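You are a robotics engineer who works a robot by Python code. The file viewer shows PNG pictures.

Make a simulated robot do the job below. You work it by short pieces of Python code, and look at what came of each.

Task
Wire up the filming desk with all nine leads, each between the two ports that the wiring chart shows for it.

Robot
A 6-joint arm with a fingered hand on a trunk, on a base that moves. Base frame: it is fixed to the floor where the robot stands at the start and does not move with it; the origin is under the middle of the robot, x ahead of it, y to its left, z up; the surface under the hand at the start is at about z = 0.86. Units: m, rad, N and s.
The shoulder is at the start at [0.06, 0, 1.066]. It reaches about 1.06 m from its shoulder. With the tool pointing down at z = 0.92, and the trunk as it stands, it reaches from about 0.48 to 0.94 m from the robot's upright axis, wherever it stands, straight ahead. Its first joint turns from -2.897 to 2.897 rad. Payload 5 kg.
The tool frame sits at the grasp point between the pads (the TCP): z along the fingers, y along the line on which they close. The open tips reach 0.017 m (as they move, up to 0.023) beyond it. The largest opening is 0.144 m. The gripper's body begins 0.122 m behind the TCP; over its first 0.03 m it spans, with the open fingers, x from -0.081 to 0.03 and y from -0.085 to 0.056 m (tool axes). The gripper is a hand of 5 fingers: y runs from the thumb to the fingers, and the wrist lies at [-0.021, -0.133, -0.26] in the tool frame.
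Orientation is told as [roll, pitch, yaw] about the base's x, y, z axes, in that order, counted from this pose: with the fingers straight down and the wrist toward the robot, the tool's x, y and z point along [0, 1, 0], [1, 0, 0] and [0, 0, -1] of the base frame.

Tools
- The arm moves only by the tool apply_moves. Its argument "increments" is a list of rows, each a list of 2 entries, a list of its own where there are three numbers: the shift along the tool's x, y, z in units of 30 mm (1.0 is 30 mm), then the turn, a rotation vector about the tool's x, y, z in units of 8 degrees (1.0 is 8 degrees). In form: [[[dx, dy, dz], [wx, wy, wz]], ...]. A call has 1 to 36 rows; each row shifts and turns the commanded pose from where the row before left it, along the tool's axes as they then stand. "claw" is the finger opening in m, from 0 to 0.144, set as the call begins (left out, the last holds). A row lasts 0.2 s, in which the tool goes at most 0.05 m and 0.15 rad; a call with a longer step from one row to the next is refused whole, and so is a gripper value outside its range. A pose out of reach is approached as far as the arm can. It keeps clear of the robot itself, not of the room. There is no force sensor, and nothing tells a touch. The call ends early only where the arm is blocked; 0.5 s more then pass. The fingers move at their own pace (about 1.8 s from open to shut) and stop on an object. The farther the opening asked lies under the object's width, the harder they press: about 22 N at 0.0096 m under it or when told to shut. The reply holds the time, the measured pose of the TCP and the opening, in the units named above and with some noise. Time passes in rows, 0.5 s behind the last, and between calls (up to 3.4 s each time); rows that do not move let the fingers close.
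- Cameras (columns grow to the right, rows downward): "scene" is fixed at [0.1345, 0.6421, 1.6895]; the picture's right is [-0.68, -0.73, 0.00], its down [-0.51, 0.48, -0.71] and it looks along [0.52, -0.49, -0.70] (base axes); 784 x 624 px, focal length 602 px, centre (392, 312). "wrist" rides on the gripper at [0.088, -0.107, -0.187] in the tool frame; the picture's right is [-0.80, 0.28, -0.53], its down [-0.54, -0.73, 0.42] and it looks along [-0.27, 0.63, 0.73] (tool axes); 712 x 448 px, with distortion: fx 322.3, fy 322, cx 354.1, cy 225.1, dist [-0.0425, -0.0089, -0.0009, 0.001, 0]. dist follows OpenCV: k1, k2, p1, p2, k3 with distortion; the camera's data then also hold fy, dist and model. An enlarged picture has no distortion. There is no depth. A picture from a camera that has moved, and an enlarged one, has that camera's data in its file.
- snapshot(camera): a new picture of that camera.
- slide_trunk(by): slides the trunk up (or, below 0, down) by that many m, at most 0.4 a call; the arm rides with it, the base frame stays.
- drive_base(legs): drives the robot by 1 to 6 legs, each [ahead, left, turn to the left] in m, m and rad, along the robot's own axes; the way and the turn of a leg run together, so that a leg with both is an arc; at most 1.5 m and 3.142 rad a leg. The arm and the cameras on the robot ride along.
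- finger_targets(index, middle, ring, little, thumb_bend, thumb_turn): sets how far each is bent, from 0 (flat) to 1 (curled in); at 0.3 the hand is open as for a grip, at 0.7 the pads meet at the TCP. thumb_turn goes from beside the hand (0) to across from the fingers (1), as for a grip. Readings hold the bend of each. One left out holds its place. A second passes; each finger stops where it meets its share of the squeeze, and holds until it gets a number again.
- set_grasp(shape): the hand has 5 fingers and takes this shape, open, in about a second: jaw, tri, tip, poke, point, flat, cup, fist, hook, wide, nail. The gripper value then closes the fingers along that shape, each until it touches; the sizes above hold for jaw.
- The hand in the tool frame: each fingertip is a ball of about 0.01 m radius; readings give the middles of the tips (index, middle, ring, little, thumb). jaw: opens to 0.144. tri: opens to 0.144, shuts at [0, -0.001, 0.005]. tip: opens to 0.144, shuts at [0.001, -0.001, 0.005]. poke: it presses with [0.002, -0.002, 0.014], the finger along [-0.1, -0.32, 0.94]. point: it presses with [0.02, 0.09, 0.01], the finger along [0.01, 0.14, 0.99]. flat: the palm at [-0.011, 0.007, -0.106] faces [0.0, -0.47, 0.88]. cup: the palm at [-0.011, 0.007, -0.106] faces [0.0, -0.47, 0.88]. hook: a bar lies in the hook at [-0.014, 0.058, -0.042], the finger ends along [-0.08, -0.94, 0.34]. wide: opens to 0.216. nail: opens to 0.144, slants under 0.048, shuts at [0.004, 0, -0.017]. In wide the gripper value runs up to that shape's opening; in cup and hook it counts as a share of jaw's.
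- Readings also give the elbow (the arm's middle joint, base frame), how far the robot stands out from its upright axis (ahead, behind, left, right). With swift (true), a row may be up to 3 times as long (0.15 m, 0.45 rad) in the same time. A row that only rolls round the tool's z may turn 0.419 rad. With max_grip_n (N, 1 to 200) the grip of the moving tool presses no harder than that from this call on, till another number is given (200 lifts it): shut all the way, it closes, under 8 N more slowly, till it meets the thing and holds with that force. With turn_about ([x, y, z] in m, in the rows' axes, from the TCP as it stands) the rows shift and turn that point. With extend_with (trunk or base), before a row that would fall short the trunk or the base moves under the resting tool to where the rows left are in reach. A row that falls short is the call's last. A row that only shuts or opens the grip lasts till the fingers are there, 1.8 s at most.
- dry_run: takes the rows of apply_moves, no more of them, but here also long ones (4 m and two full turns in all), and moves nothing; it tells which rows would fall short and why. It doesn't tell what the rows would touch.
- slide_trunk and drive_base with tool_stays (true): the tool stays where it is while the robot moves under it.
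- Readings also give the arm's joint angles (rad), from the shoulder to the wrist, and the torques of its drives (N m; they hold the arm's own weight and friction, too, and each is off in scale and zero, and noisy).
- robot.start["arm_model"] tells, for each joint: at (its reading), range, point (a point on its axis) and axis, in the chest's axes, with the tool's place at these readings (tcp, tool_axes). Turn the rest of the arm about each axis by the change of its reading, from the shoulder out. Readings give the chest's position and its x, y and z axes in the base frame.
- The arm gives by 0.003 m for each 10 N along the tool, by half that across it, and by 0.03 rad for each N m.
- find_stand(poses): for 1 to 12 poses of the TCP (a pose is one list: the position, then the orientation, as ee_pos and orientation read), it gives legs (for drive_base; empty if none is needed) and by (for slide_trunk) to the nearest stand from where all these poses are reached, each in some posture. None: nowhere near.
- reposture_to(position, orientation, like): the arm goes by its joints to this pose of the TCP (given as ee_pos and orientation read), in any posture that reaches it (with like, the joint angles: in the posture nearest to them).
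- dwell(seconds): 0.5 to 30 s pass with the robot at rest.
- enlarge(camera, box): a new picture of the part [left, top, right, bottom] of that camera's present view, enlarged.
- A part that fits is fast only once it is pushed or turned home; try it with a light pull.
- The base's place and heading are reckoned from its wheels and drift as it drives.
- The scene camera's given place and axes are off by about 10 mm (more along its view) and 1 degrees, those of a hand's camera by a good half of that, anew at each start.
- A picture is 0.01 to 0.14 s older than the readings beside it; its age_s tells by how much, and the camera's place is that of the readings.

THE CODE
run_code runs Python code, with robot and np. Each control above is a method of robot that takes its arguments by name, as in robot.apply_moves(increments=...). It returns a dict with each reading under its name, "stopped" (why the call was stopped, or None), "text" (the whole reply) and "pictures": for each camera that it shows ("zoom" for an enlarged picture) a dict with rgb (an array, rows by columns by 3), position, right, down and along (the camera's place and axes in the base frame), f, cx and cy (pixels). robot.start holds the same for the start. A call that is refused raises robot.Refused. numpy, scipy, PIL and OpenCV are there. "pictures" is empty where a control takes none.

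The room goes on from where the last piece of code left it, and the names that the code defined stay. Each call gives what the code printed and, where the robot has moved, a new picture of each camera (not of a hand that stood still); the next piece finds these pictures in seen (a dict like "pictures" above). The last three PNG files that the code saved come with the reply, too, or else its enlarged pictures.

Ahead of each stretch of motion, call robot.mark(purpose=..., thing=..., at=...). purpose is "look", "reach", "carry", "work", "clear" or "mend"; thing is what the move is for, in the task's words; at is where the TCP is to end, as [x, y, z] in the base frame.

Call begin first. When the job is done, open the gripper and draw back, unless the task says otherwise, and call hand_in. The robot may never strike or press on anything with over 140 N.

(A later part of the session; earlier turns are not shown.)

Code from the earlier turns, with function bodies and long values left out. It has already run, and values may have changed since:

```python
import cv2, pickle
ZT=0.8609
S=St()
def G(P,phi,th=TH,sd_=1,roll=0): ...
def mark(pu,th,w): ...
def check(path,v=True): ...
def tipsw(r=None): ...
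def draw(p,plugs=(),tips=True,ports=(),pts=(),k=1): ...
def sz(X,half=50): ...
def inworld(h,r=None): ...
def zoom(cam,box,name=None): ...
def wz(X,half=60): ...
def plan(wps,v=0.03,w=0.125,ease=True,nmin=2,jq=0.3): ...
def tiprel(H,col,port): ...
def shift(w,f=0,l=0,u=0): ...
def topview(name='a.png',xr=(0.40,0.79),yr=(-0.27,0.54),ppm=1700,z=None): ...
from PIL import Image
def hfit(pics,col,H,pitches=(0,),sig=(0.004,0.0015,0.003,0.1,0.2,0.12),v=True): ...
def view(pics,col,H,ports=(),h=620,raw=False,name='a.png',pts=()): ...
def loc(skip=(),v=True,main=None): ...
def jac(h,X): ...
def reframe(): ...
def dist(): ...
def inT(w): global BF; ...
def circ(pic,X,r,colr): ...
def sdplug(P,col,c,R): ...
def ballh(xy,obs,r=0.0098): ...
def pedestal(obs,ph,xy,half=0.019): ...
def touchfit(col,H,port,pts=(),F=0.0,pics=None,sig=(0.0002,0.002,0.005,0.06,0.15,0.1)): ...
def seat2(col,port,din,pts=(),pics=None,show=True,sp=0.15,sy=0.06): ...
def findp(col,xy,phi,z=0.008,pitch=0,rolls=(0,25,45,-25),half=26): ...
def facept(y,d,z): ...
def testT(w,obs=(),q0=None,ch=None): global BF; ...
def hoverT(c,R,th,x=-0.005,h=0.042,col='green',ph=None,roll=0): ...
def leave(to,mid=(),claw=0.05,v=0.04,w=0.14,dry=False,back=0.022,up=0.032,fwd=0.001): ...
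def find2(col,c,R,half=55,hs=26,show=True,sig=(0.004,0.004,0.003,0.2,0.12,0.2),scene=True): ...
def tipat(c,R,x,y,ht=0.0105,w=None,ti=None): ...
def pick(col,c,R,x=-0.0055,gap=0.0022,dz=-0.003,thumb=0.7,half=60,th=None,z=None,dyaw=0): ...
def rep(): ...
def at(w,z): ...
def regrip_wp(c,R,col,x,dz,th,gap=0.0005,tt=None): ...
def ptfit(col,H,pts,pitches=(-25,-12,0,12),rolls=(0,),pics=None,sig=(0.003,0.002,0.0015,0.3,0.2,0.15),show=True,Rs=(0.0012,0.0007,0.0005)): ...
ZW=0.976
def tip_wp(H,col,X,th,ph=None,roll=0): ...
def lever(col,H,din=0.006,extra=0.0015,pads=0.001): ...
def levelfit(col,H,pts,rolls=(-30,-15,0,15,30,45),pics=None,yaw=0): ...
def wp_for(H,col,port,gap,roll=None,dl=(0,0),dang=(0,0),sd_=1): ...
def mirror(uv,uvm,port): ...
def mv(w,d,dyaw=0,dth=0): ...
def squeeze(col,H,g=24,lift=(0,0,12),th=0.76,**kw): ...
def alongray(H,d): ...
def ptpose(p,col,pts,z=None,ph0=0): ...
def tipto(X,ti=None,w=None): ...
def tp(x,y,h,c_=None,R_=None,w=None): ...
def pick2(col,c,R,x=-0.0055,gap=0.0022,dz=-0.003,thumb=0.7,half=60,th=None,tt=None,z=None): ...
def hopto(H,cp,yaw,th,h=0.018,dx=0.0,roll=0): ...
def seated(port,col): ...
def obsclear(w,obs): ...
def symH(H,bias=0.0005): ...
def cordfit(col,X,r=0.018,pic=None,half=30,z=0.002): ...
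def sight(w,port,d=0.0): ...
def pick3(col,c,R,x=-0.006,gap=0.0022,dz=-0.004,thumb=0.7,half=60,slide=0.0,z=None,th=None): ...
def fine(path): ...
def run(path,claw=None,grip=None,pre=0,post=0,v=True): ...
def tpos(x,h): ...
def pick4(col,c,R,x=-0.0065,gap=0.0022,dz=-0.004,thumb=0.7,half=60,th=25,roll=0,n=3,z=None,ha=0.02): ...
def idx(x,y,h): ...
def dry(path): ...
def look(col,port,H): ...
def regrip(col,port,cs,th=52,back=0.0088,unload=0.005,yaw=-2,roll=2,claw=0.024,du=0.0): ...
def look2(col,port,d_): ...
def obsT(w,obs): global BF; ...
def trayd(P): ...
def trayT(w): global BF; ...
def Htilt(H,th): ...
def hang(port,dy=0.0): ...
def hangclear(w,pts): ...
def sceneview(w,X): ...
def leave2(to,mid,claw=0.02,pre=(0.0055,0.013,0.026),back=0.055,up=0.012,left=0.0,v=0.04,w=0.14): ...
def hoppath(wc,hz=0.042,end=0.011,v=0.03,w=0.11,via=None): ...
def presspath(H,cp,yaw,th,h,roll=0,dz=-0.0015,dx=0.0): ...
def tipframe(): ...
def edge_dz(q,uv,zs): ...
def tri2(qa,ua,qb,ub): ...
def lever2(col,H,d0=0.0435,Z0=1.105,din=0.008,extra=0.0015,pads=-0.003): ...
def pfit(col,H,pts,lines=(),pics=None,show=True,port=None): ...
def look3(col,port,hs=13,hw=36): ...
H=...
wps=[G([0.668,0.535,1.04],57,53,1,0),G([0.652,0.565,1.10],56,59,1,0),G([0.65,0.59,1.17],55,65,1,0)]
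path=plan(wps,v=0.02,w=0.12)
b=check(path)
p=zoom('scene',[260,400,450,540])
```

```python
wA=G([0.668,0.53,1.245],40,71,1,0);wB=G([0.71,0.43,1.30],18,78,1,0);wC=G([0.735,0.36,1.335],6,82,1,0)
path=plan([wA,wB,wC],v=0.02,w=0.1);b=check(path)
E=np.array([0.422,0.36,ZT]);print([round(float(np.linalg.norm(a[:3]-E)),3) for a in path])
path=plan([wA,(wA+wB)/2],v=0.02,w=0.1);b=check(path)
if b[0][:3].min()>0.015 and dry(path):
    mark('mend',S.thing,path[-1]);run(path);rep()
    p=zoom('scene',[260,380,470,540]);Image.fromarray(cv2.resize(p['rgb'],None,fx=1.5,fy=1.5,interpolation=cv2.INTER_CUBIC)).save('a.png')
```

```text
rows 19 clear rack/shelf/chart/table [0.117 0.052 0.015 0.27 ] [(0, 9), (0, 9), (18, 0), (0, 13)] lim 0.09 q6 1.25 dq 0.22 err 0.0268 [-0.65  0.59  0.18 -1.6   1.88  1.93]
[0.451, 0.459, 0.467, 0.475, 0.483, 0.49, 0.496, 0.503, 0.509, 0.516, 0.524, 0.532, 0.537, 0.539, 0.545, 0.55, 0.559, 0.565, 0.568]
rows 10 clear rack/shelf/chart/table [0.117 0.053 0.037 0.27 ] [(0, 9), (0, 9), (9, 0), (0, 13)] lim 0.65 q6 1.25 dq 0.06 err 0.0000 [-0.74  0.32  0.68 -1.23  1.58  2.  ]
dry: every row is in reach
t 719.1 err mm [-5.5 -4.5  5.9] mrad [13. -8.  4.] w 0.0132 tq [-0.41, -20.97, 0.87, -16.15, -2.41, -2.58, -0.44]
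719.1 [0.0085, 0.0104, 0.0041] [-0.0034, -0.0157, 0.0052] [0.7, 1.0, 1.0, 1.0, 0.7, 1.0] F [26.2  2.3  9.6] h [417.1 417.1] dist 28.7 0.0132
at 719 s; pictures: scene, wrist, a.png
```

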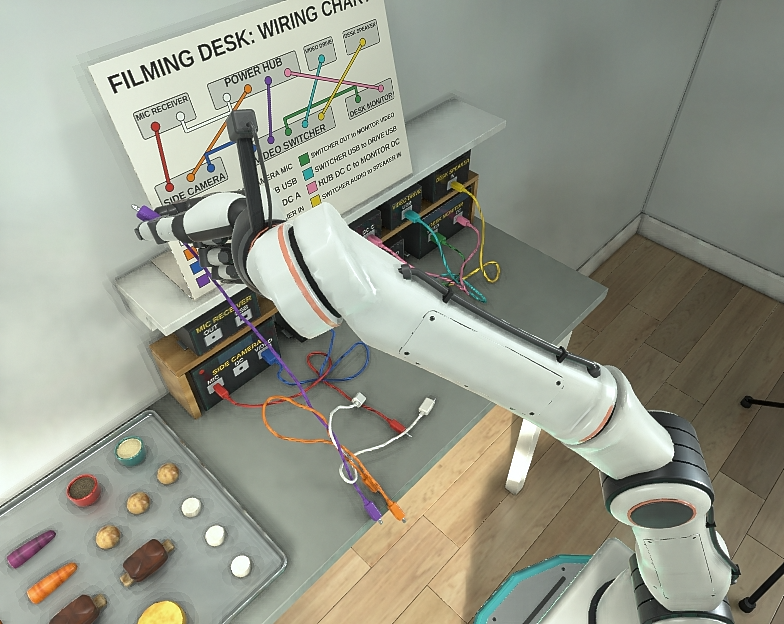

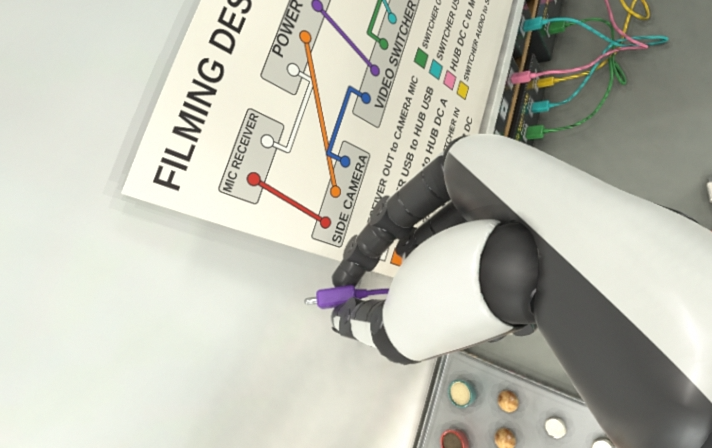

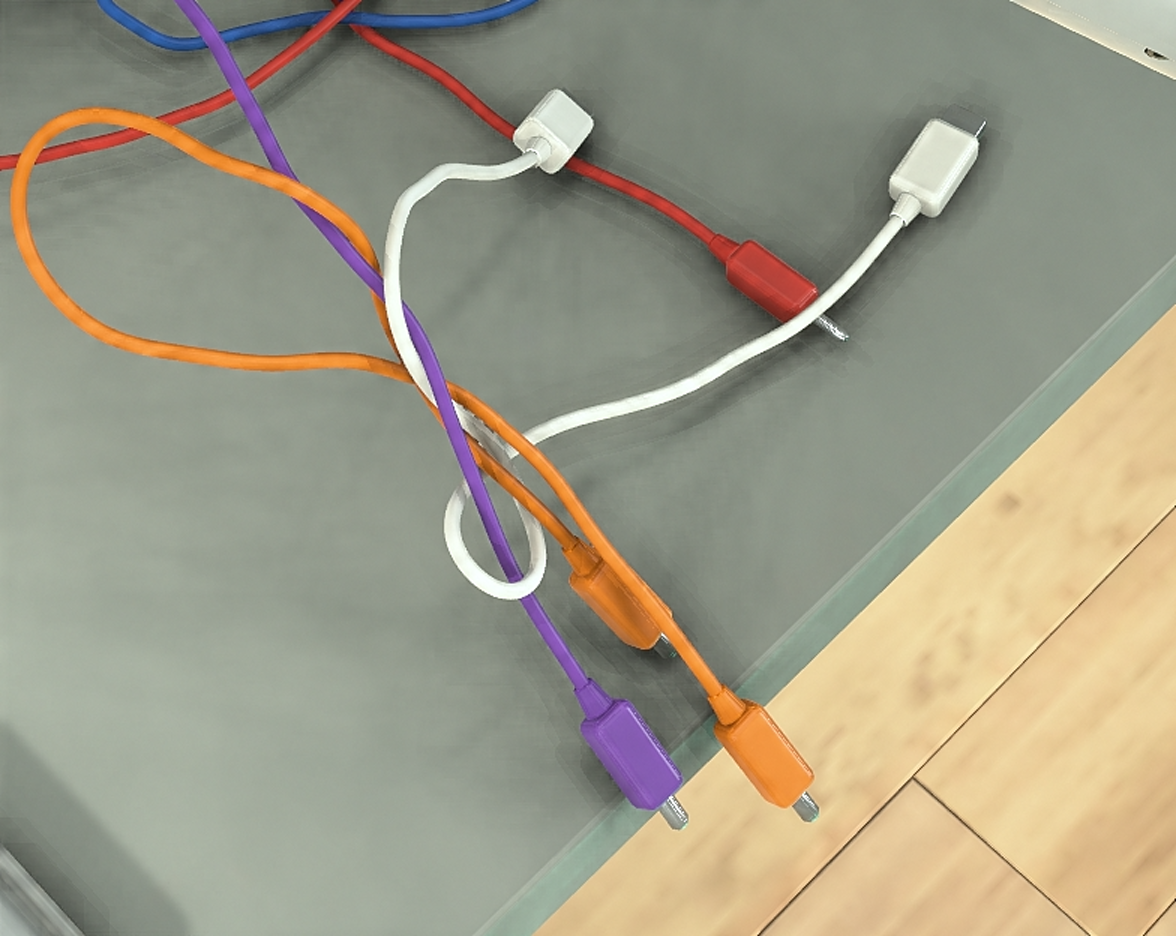

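```python
print(S.w)
wps=[G([0.70,0.42,1.325],36,87,1,0),G([0.69,0.34,1.355],42,98,1,0)]
path=plan(wps,v=0.018,w=0.1);b=check(path)
if b[0][:3].min()>0.015 and b[4]<0.002 and dry(path):
    mark('mend',S.thing,path[-1]);run(path);rep()
    p=zoom('scene',[250,330,470,520]);Image.fromarray(cv2.resize(p['rgb'],None,fx=1.5,fy=1.5,interpolation=cv2.INTER_CUBIC)).save('a.png')
```

```text
[ 0.689   0.48    1.2725 29.     74.5     1.      0.    ]
rows 11 clear rack/shelf/chart/table [0.181 0.119 0.035 0.352] [(0, 11), (0, 11), (1, 0), (0, 15)] lim 0.69 q6 0.63 dq 0.12 err 0.0000 [-0.28 -0.11  1.28 -0.36  0.63  2.02]
dry: every row is in reach
t 722.0 err mm [-6.3 -5.7  4.5] mrad [13. -5.  4.] w 0.0132 tq [-0.33, -15.0, 0.72, -19.16, -0.67, -2.98, -0.41]
722.0 [0.0085, 0.0104, 0.0041] [-0.0034, -0.0157, 0.0052] [0.7, 1.0, 1.0, 1.0, 0.7, 1.0] F [44.   6.1 19. ] h [498.2 498.2] dist 28.7 0.0132
at 723 s; pictures: scene, wrist, a.png
```

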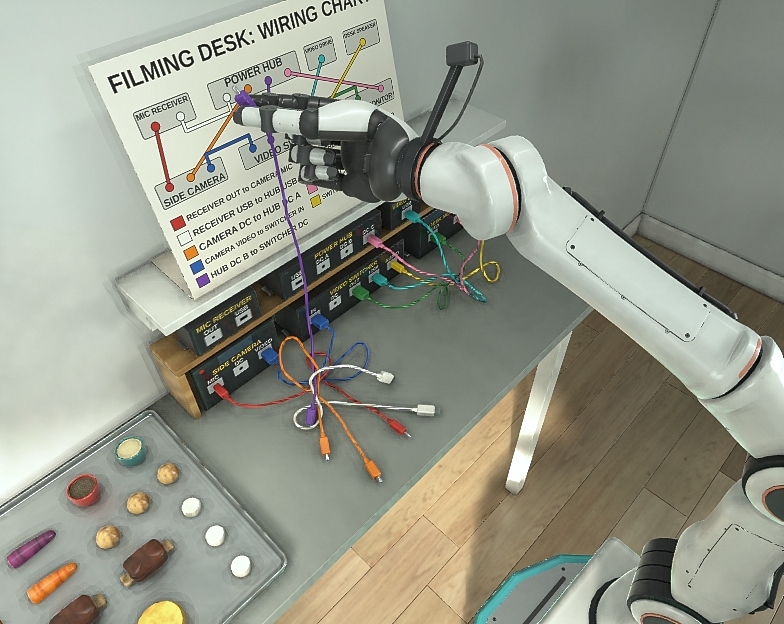

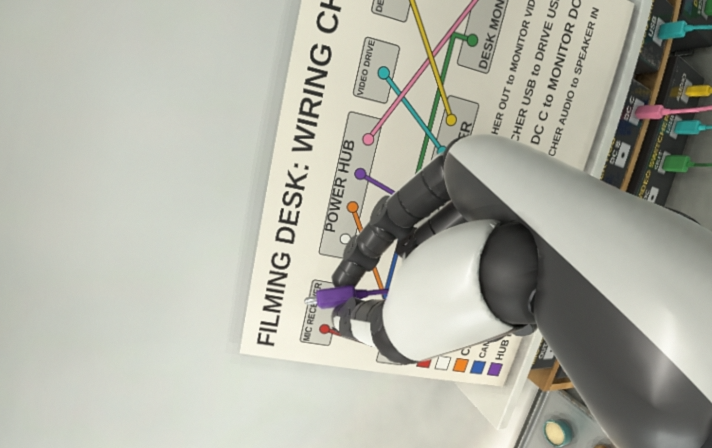

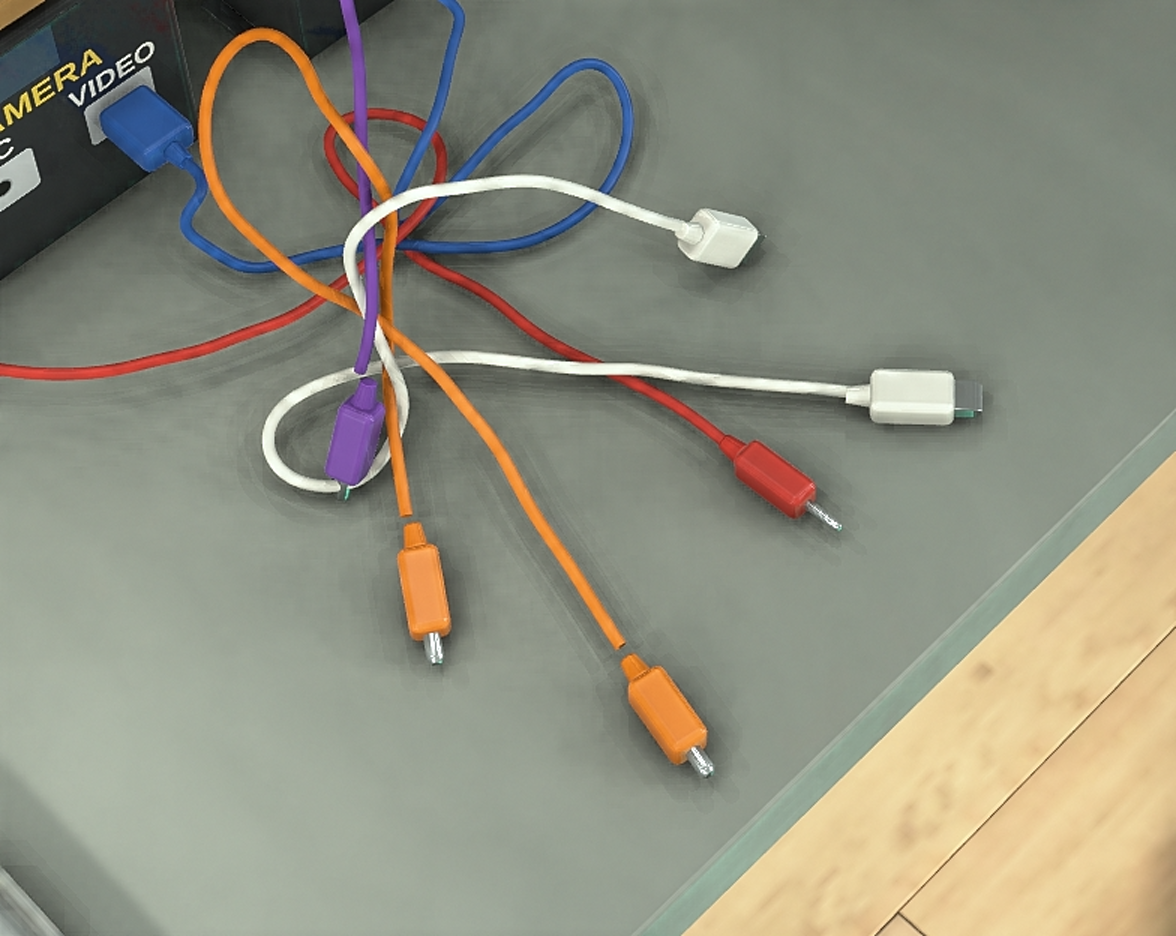

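```python
wps=[G([0.688,0.315,1.41],44,105,1,0),G([0.68,0.29,1.46],46,110,1,0)]
path=plan(wps,v=0.016,w=0.1);b=check(path)
if b[0][:3].min()>0.015 and b[4]<0.002 and dry(path):
    mark('carry',S.thing,path[-1]);run(path);rep()
    p=zoom('scene',[250,300,470,500]);Image.fromarray(cv2.resize(p['rgb'],None,fx=1.5,fy=1.5,interpolation=cv2.INTER_CUBIC)).save('a.png')
```

```text
rows 9 clear rack/shelf/chart/table [0.217 0.154 0.058 0.394] [(0, 15), (0, 15), (0, 0), (0, 15)] lim 1.00 q6 0.57 dq 0.07 err 0.0000 [-0.11 -0.05  1.08  0.15  0.6   1.69]
dry: every row is in reach
t 725.3 err mm [-4.6 -7.   4. ] mrad [16. -4.  8.] w 0.0132 tq [-0.72, -15.88, 0.59, -17.77, 0.39, -2.66, -0.48]
725.3 [0.0085, 0.0104, 0.0041] [-0.0034, -0.0157, 0.0052] [0.7, 1.0, 1.0, 1.0, 0.7, 1.0] F [37.8  3.3 21.6] h [602.7 602.8] dist 28.7 0.0132
at 726 s; pictures: scene, wrist, a.png
```

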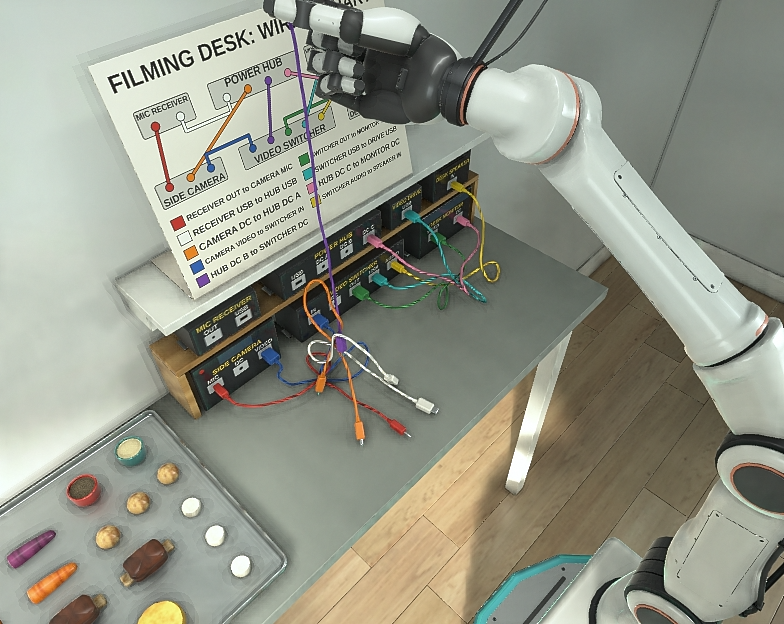

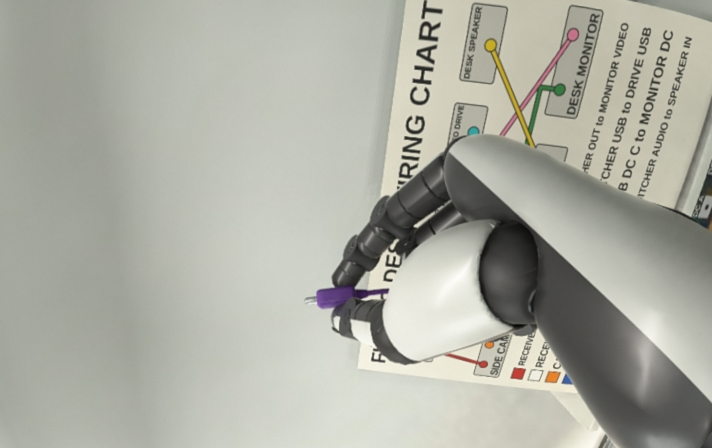

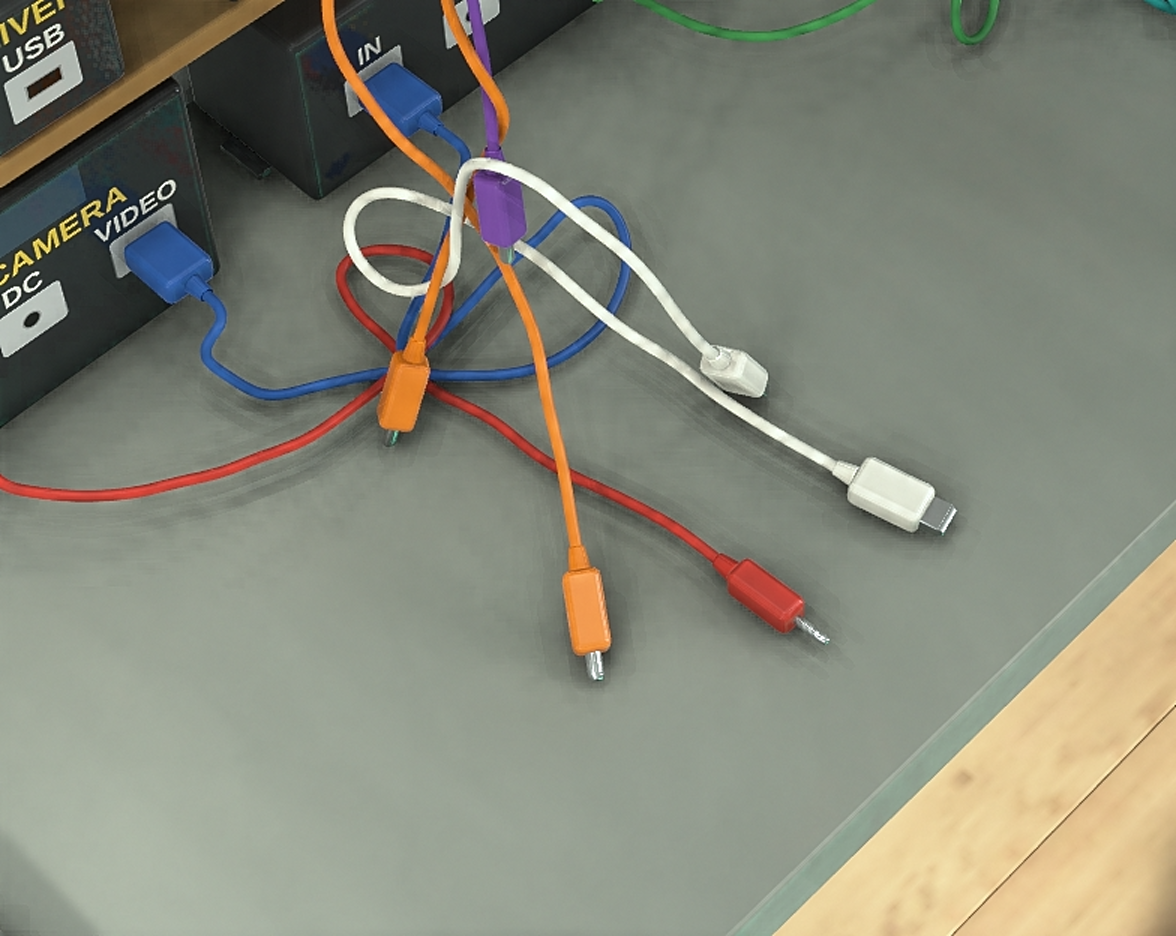

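```python
p=zoom('scene',[290,270,400,400]);a=cv2.resize(p['rgb'],None,fx=900/p['rgb'].shape[0],fy=900/p['rgb'].shape[0],interpolation=cv2.INTER_CUBIC)
c,R=inworld(H);q=wz(c,60);b=cv2.resize(draw(q,[('purple',c,R)],tips=False),None,fx=600/q['rgb'].shape[0],fy=600/q['rgb'].shape[0])
Image.fromarray(a).save('a.png');Image.fromarray(b).save('b.png')
```

```text
at 726 s; pictures: a.png, b.png
```

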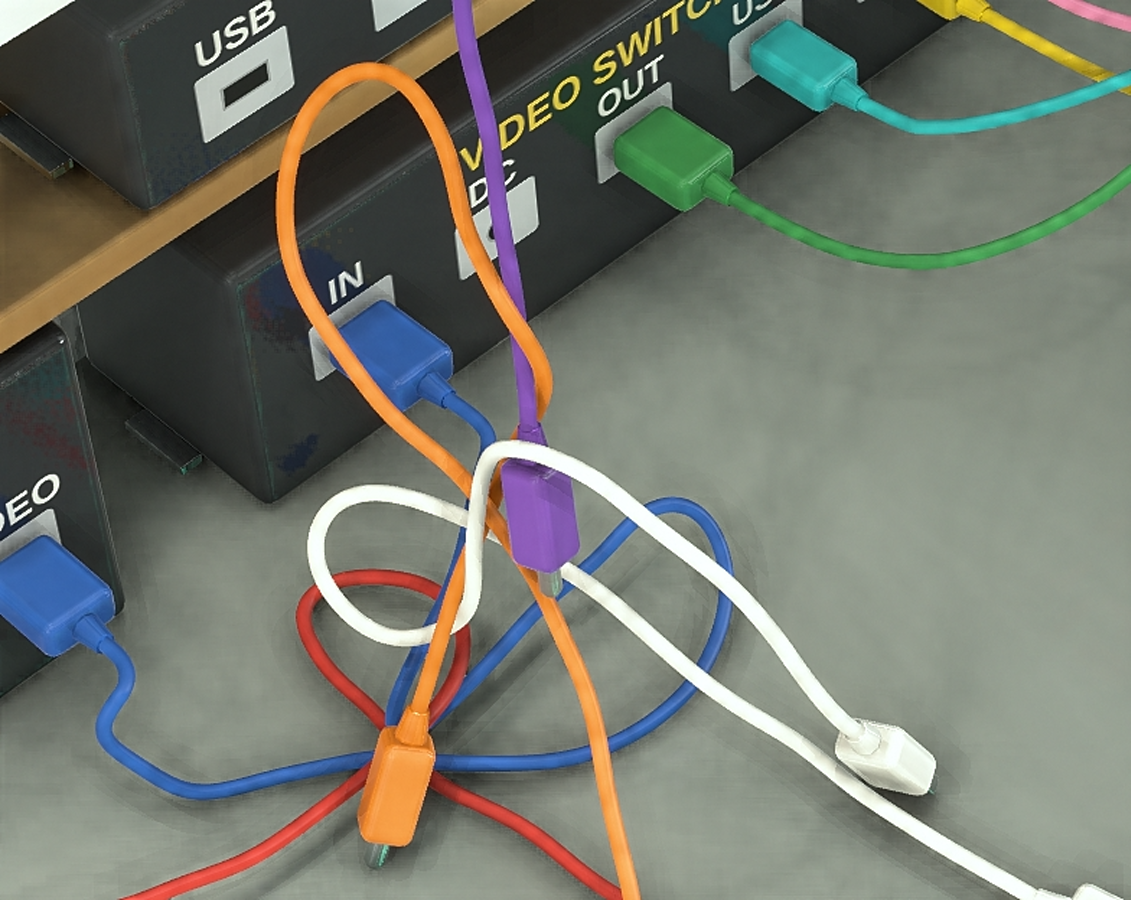

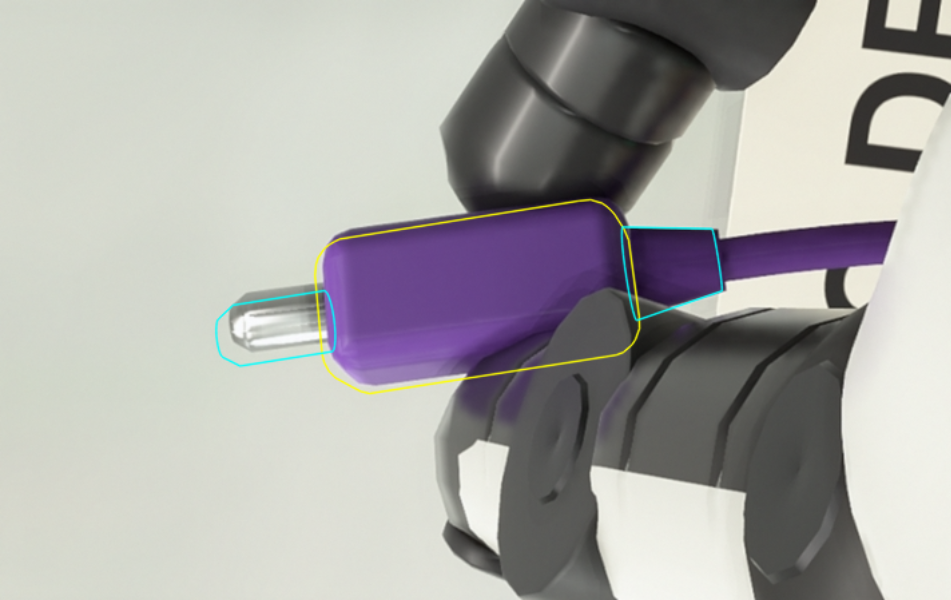

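```python
wps=[G([0.665,0.21,1.485],46,112,1,0),G([0.64,0.13,1.525],46,114,1,0)]
path=plan(wps,v=0.02,w=0.1);b=check(path)
if b[0][:3].min()>0.015 and b[4]<0.002 and dry(path):
    mark('carry',S.thing,path[-1]);run(path);rep()
    p=zoom('scene',[310,220,500,440]);Image.fromarray(cv2.resize(p['rgb'],None,fx=1.6,fy=1.6,interpolation=cv2.INTER_CUBIC)).save('a.png')
```

```text
rows 11 clear rack/shelf/chart/table [0.292 0.231 0.085 0.415] [(0, 15), (0, 15), (0, 9), (0, 71)] lim 0.81 q6 0.60 dq 0.09 err 0.0000 [0.36 0.02 0.85 0.66 0.94 1.23]
dry: every row is in reach
t 728.4 err mm [-4.  -9.4  2.6] mrad [11.  1.  7.] w 0.0132 tq [-0.62, -16.02, 0.72, -14.91, 1.79, -1.87, -0.38]
728.4 [0.0085, 0.0104, 0.0041] [-0.0034, -0.0157, 0.0052] [0.7, 1.0, 1.0, 1.0, 0.7, 1.0] F [29.3 -0.9 17.8] h [666.2 666.3] dist 28.7 0.0132
at 729 s; pictures: scene, wrist, a.png
```

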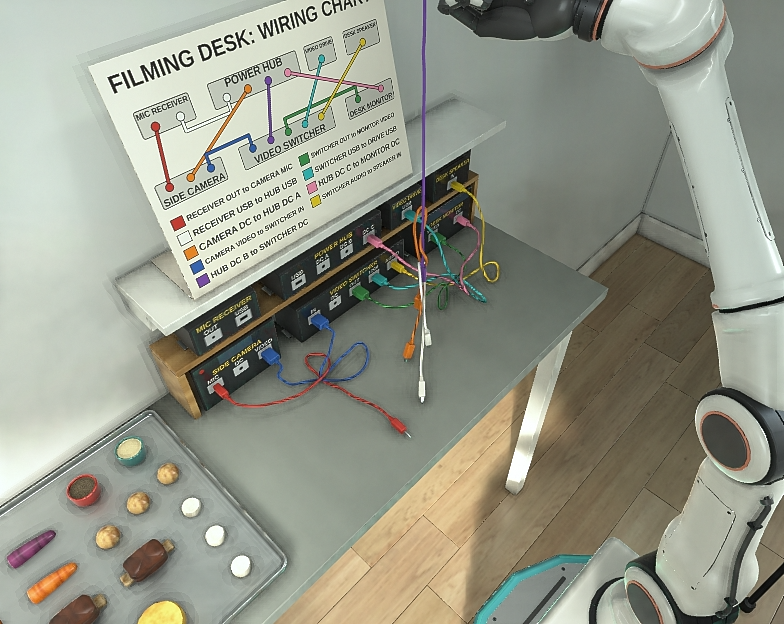

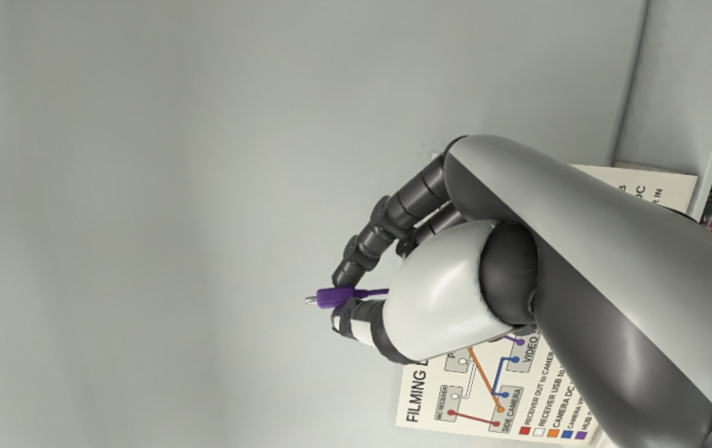

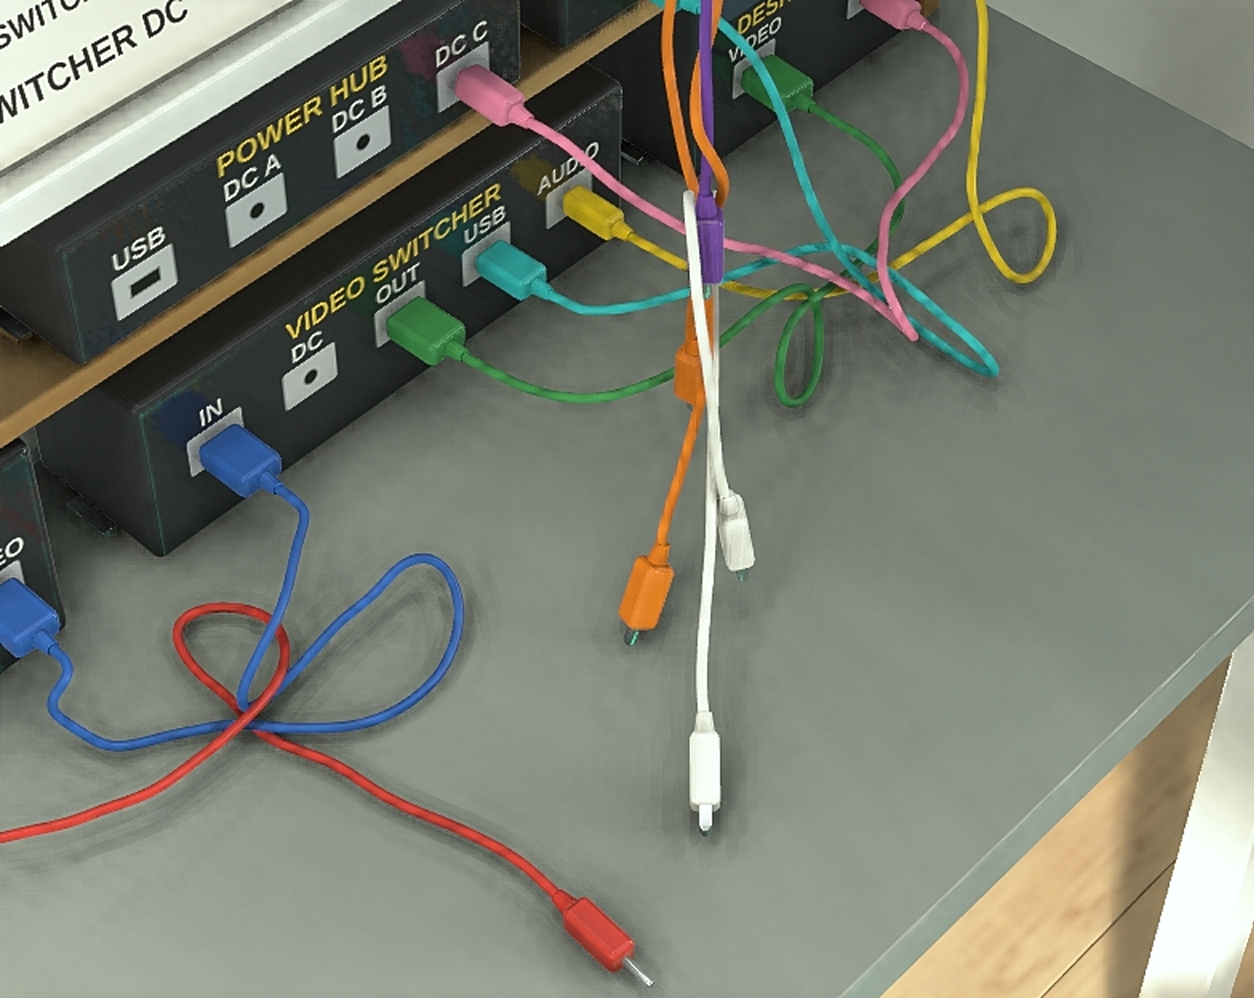

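```python
wps=[G([0.607,0.085,1.44],48,110,1,0),G([0.57,0.035,1.355],50,104,1,0),G([0.56,-0.015,1.29],50,96,1,0)]
path=plan(wps,v=0.022,w=0.1);b=check(path)
if b[0][:3].min()>0.015 and b[4]<0.002 and dry(path):
    mark('carry',S.thing,path[-1]);run(path);rep()
    p=zoom('scene',[350,250,560,440]);Image.fromarray(cv2.resize(p['rgb'],None,fx=1.6,fy=1.6,interpolation=cv2.INTER_CUBIC)).save('a.png')
```

```text
rows 15 clear rack/shelf/chart/table [0.253 0.19  0.142 0.327] [(14, 11), (14, 11), (0, 9), (14, 15)] lim 0.87 q6 0.95 dq 0.10 err 0.0000 [ 0.9  -0.15  1.47  0.87  1.51  0.28]
dry: every row is in reach
t 733.1 err mm [-2.2 -5.8 -2.1] mrad [18. -2.  3.] w 0.0132 tq [-0.4, -13.46, 0.72, -17.68, 3.23, 0.3, -0.37]
733.1 [0.0085, 0.0104, 0.0041] [-0.0034, -0.0157, 0.0052] [0.7, 1.0, 1.0, 1.0, 0.7, 1.0] F [16.5 -3.4  6.1] h [426.6 426.7] dist 28.7 0.0132
at 734 s; pictures: scene, wrist, a.png
```

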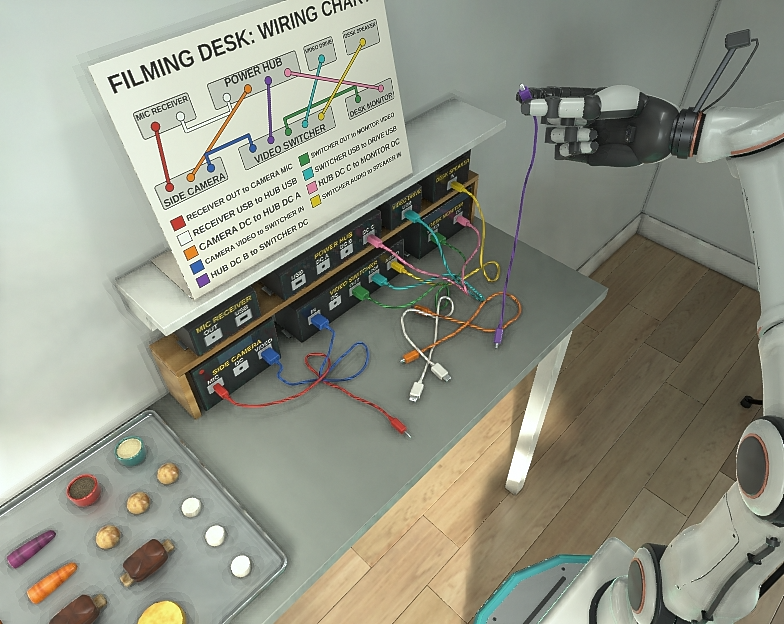

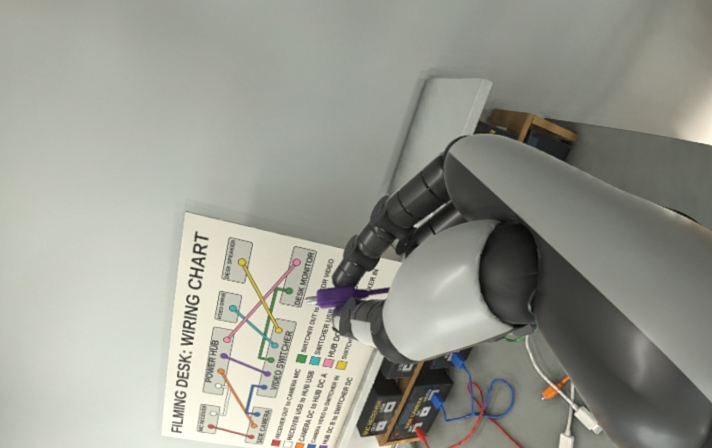

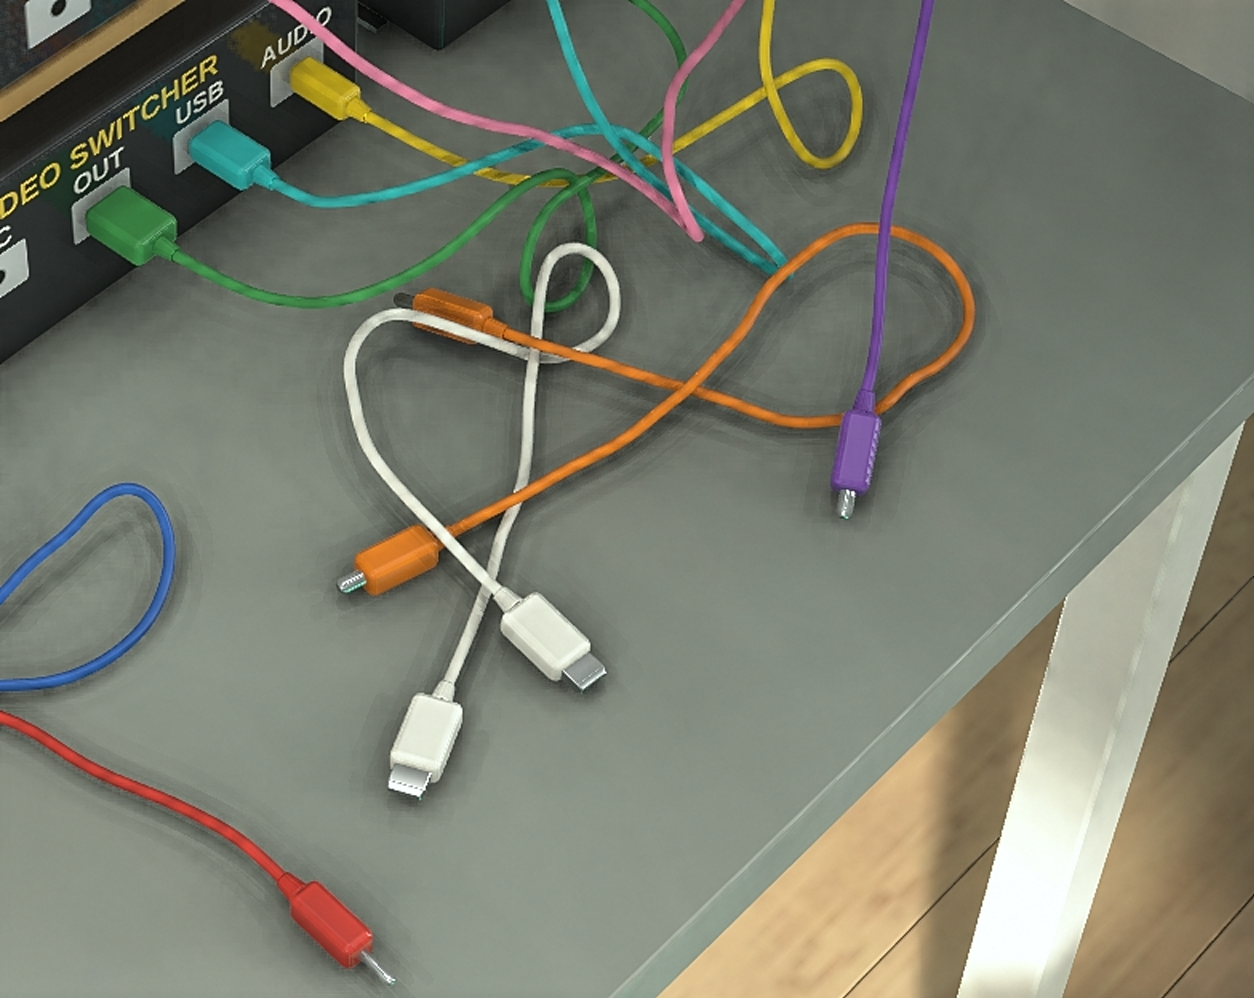

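```python
c,R=inworld(H);pics=[wz(c,55),sz(c,36)]
H0_=H;H=hfit(pics,'purple',H,pitches=(0,-10,-20,-30),sig=(0.002,0.002,0.002,0.2,0.12,0.12));view(pics,'purple',H)
```

```text
starts [(0.73, [56.6, -61.1, -9.0]), (0.74, [56.5, -61.4, -8.4]), (0.73, [56.6, -61.5, -8.9]), (0.73, [56.7, -61.5, -9.0])]
plug [ 0.5579 -0.0215  1.2947] [ 56.5 -61.4  -8.4] tilt in hand 35.3
tips in plug frame (mm) [[-6.5, -13.2, -4.4], [-4.9, 15.4, -3.0]]
at 734 s; pictures: a.png
```

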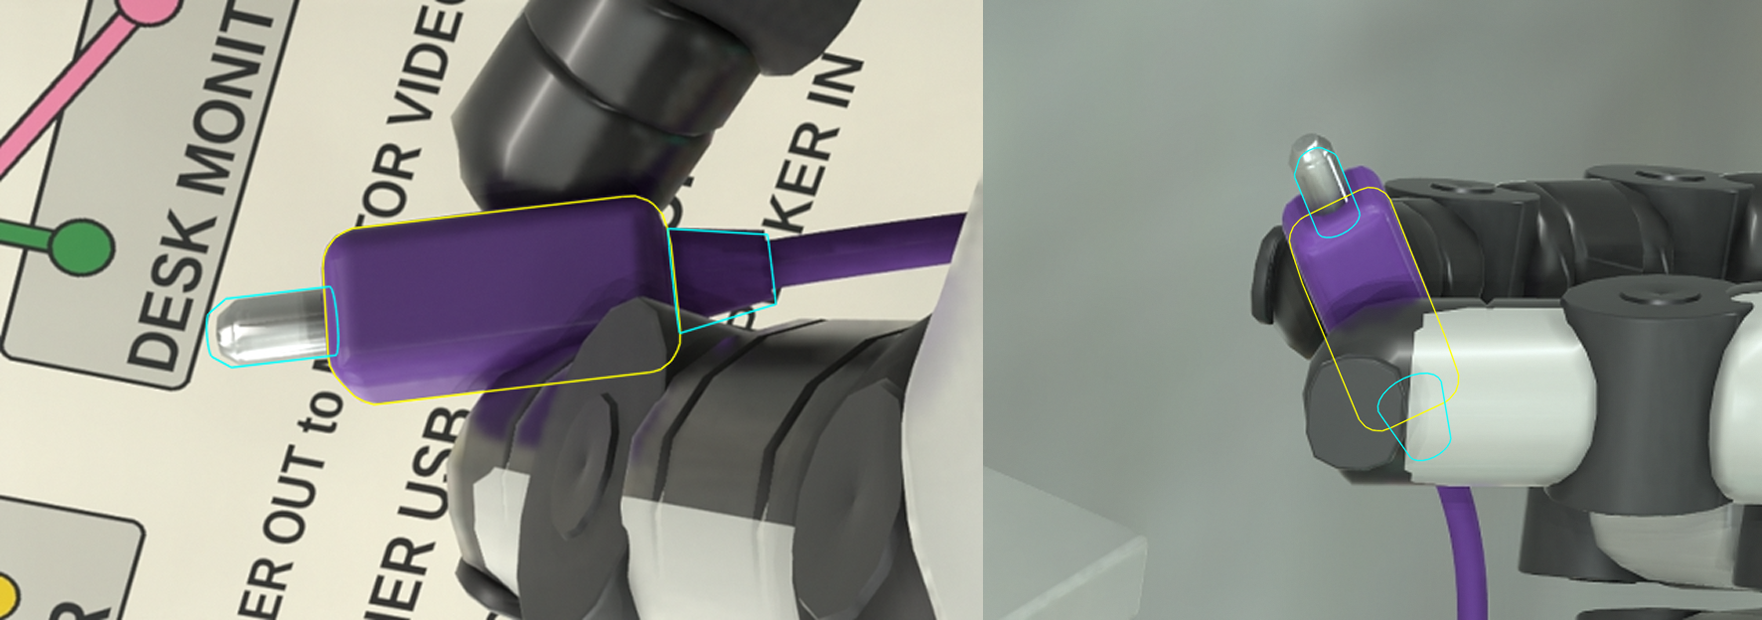

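```python
reframe()
obs=[seated('sw_out','green'),seated('sw_in','blue'),seated('hub_c','pink'),seated('sw_usb','teal')]
wl=tip_wp(H,'purple',facept(0.197,0.016,ZW-0.010),54);print(wl,obsclear(wl,obs));check([wl])
for th in(42,46,50):
  for hr in(0,-8):
    S.hroll=hr;H2=Htilt(H,th);w=wp_for(H2,'purple','sw_dc',-0.010);print(th,hr,w.round(3),obsclear(w,obs),sight(w,'sw_dc'));check([w])
```

```text
[ 0.7093  0.1967  0.953  -1.1051 54.      1.      0.    ] [('green', 0.0427, 9), ('blue', 0.0385, 1), ('pink', 0.0548, 3), ('teal', 0.0726, 9)]
rows 1 clear rack/shelf/chart/table [0.03  0.073 0.092 0.063] [(0, 1), (0, 7), (0, 7), (0, 13)] lim 0.56 q6 1.43 dq 2.17 err 0.0000 [-0.37  0.09  1.59 -1.21  1.43  2.44]
42 0 [ 0.733  0.195  0.904 -0.92  42.     1.     0.   ] [('green', 0.0038, 9), ('blue', 0.0017, 5), ('pink', 0.049, 4), ('teal', 0.05, 3)] (0.005, array([-0.056,  0.055,  0.221]))
rows 1 clear rack/shelf/chart/table [0.006 0.017 0.017 0.034] [(0, 1), (0, 18), (0, 18), (0, 11)] lim 0.81 q6 1.57 dq 2.03 err 0.0000 [-0.32  0.27  1.39 -1.14  1.57  2.19]
42 -8 [ 0.733  0.194  0.904 -0.953 42.47   1.    -8.   ] [('green', 0.007, 9), ('blue', -0.0034, 5), ('pink', 0.0547, 4), ('teal', 0.053, 9)] (0.007, array([-0.056,  0.086,  0.211]))
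rows 1 clear rack/shelf/chart/table [0.006 0.008 0.014 0.035] [(0, 1), (0, 18), (0, 18), (0, 13)] lim 0.79 q6 1.63 dq 2.19 err 0.0000 [-0.37  0.3   1.41 -1.3   1.63  2.21]
46 0 [ 0.733  0.195  0.904 -0.92  46.     1.     0.   ] [('green', 0.0029, 9), ('blue', 0.0014, 5), ('pink', 0.0541, 4), ('teal', 0.049, 3)] (0.02, array([-0.072,  0.056,  0.218]))
rows 1 clear rack/shelf/chart/table [0.006 0.026 0.032 0.028] [(0, 1), (0, 18), (0, 18), (0, 13)] lim 0.69 q6 1.48 dq 2.04 err 0.0000 [-0.33  0.23  1.48 -1.15  1.48  2.31]
46 -8 [ 0.733  0.194  0.904 -0.953 46.47   1.    -8.   ] [('green', 0.0049, 9), ('blue', -0.0035, 5), ('pink', 0.0584, 4), ('teal', 0.0519, 9)] (0.023, array([-0.072,  0.086,  0.208]))
rows 1 clear rack/shelf/chart/table [0.006 0.021 0.03  0.028] [(0, 1), (0, 18), (0, 18), (0, 13)] lim 0.67 q6 1.55 dq 2.20 err 0.0000 [-0.38  0.26  1.49 -1.31  1.55  2.33]
50 0 [ 0.733  0.195  0.904 -0.92  50.     1.     0.   ] [('green', 0.0028, 9), ('blue', 0.0011, 5), ('pink', 0.0594, 4), ('teal', 0.0481, 3)] (0.035, array([-0.087,  0.057,  0.214]))
rows 1 clear rack/shelf/chart/table [0.006 0.038 0.047 0.021] [(0, 1), (0, 18), (0, 18), (0, 13)] lim 0.58 q6 1.39 dq 2.15 err 0.0000 [-0.34  0.19  1.55 -1.17  1.39  2.43]
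50 -8 [ 0.733  0.194  0.904 -0.953 50.47   1.    -8.   ] [('green', 0.0033, 9), ('blue', -0.0034, 5), ('pink', 0.0625, 4), ('teal', 0.0511, 9)] (0.039, array([-0.087,  0.086,  0.204]))
rows 1 clear rack/shelf/chart/table [0.006 0.035 0.045 0.021] [(0, 1), (0, 18), (0, 18), (0, 13)] lim 0.55 q6 1.46 dq 2.22 err 0.0000 [-0.38  0.22  1.57 -1.34  1.46  2.45]
at 734 s; pictures: none, as the robot has not moved
```

```python
wps=[G([0.60,-0.06,1.245],44,88,1,0),G([0.645,-0.035,1.18],34,78,1,0),G([0.665,0.05,1.09],20,67,1,0),G([0.672,0.15,1.0],6,57,1,0),shift(wl,-0.018,0,0.004),wl]
path=plan(wps,v=0.032,w=0.12);b=check(path)
pk=[('pink',)+seated('hub_c','pink')[1:],seated('drv_usb','teal')];print(min(min(o[1] for o in obsclear(a,pk)) for a in path))
if b[0][:3].min()>0.015 and b[4]<0.002 and dry(path):
    mark('carry',S.thing,path[-1]);run(path);rep();loc()
    c,R=inworld(H);pics=[wz(c,55),sz(c,24)]
    H=hfit(pics,'purple',H,pitches=(0,));view(pics,'purple',H);print(tiprel(H,'purple','sw_dc'))
```

```text
rows 18 clear rack/shelf/chart/table [0.03  0.037 0.047 0.063] [(17, 1), (9, 0), (8, 0), (17, 13)] lim 0.56 q6 0.78 dq 0.27 err 0.0000 [-0.37  0.09  1.59 -1.21  1.43  2.44]
0.0106
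dry: every row is in reach
t 737.6 err mm [-0.6  0.4  3.1] mrad [12. -8.  5.] w 0.0132 tq [0.29, -19.68, 0.55, -17.92, -2.65, -1.24, -0.32]
737.6 [0.0085, 0.0104, 0.0041] [-0.0034, -0.0157, 0.0052] [0.7, 1.0, 1.0, 1.0, 0.7, 1.0] F [23.3 -8.9 -0.9] h [94.7 95.1] dist 28.7 0.0132
loc d [-0.3  0.8  0.3] [ 2.  2. -2.] +- [0.2 0.1 0.3] {'hub_a': 0.04, 'sw_in': 0.01, 'sw_out': 0.05, 'sw_usb': 0.01, 'hub_b': 0.01, 'hub_c': 0.02, 'drv_usb': 0.03}
starts [(0.94, [1.8, -15.2, -3.5])]
plug [0.7121 0.1972 0.9617] [  1.8 -15.2  -3.5] tilt in hand 39.2
tips in plug frame (mm) [[-5.7, -13.2, -4.9], [-4.3, 15.4, -3.1]]
(array([-16.91,   3.85,  60.63]), array([  1.8, -15.2,  -3.5]))
at 738 s; pictures: scene, wrist, a.png
```

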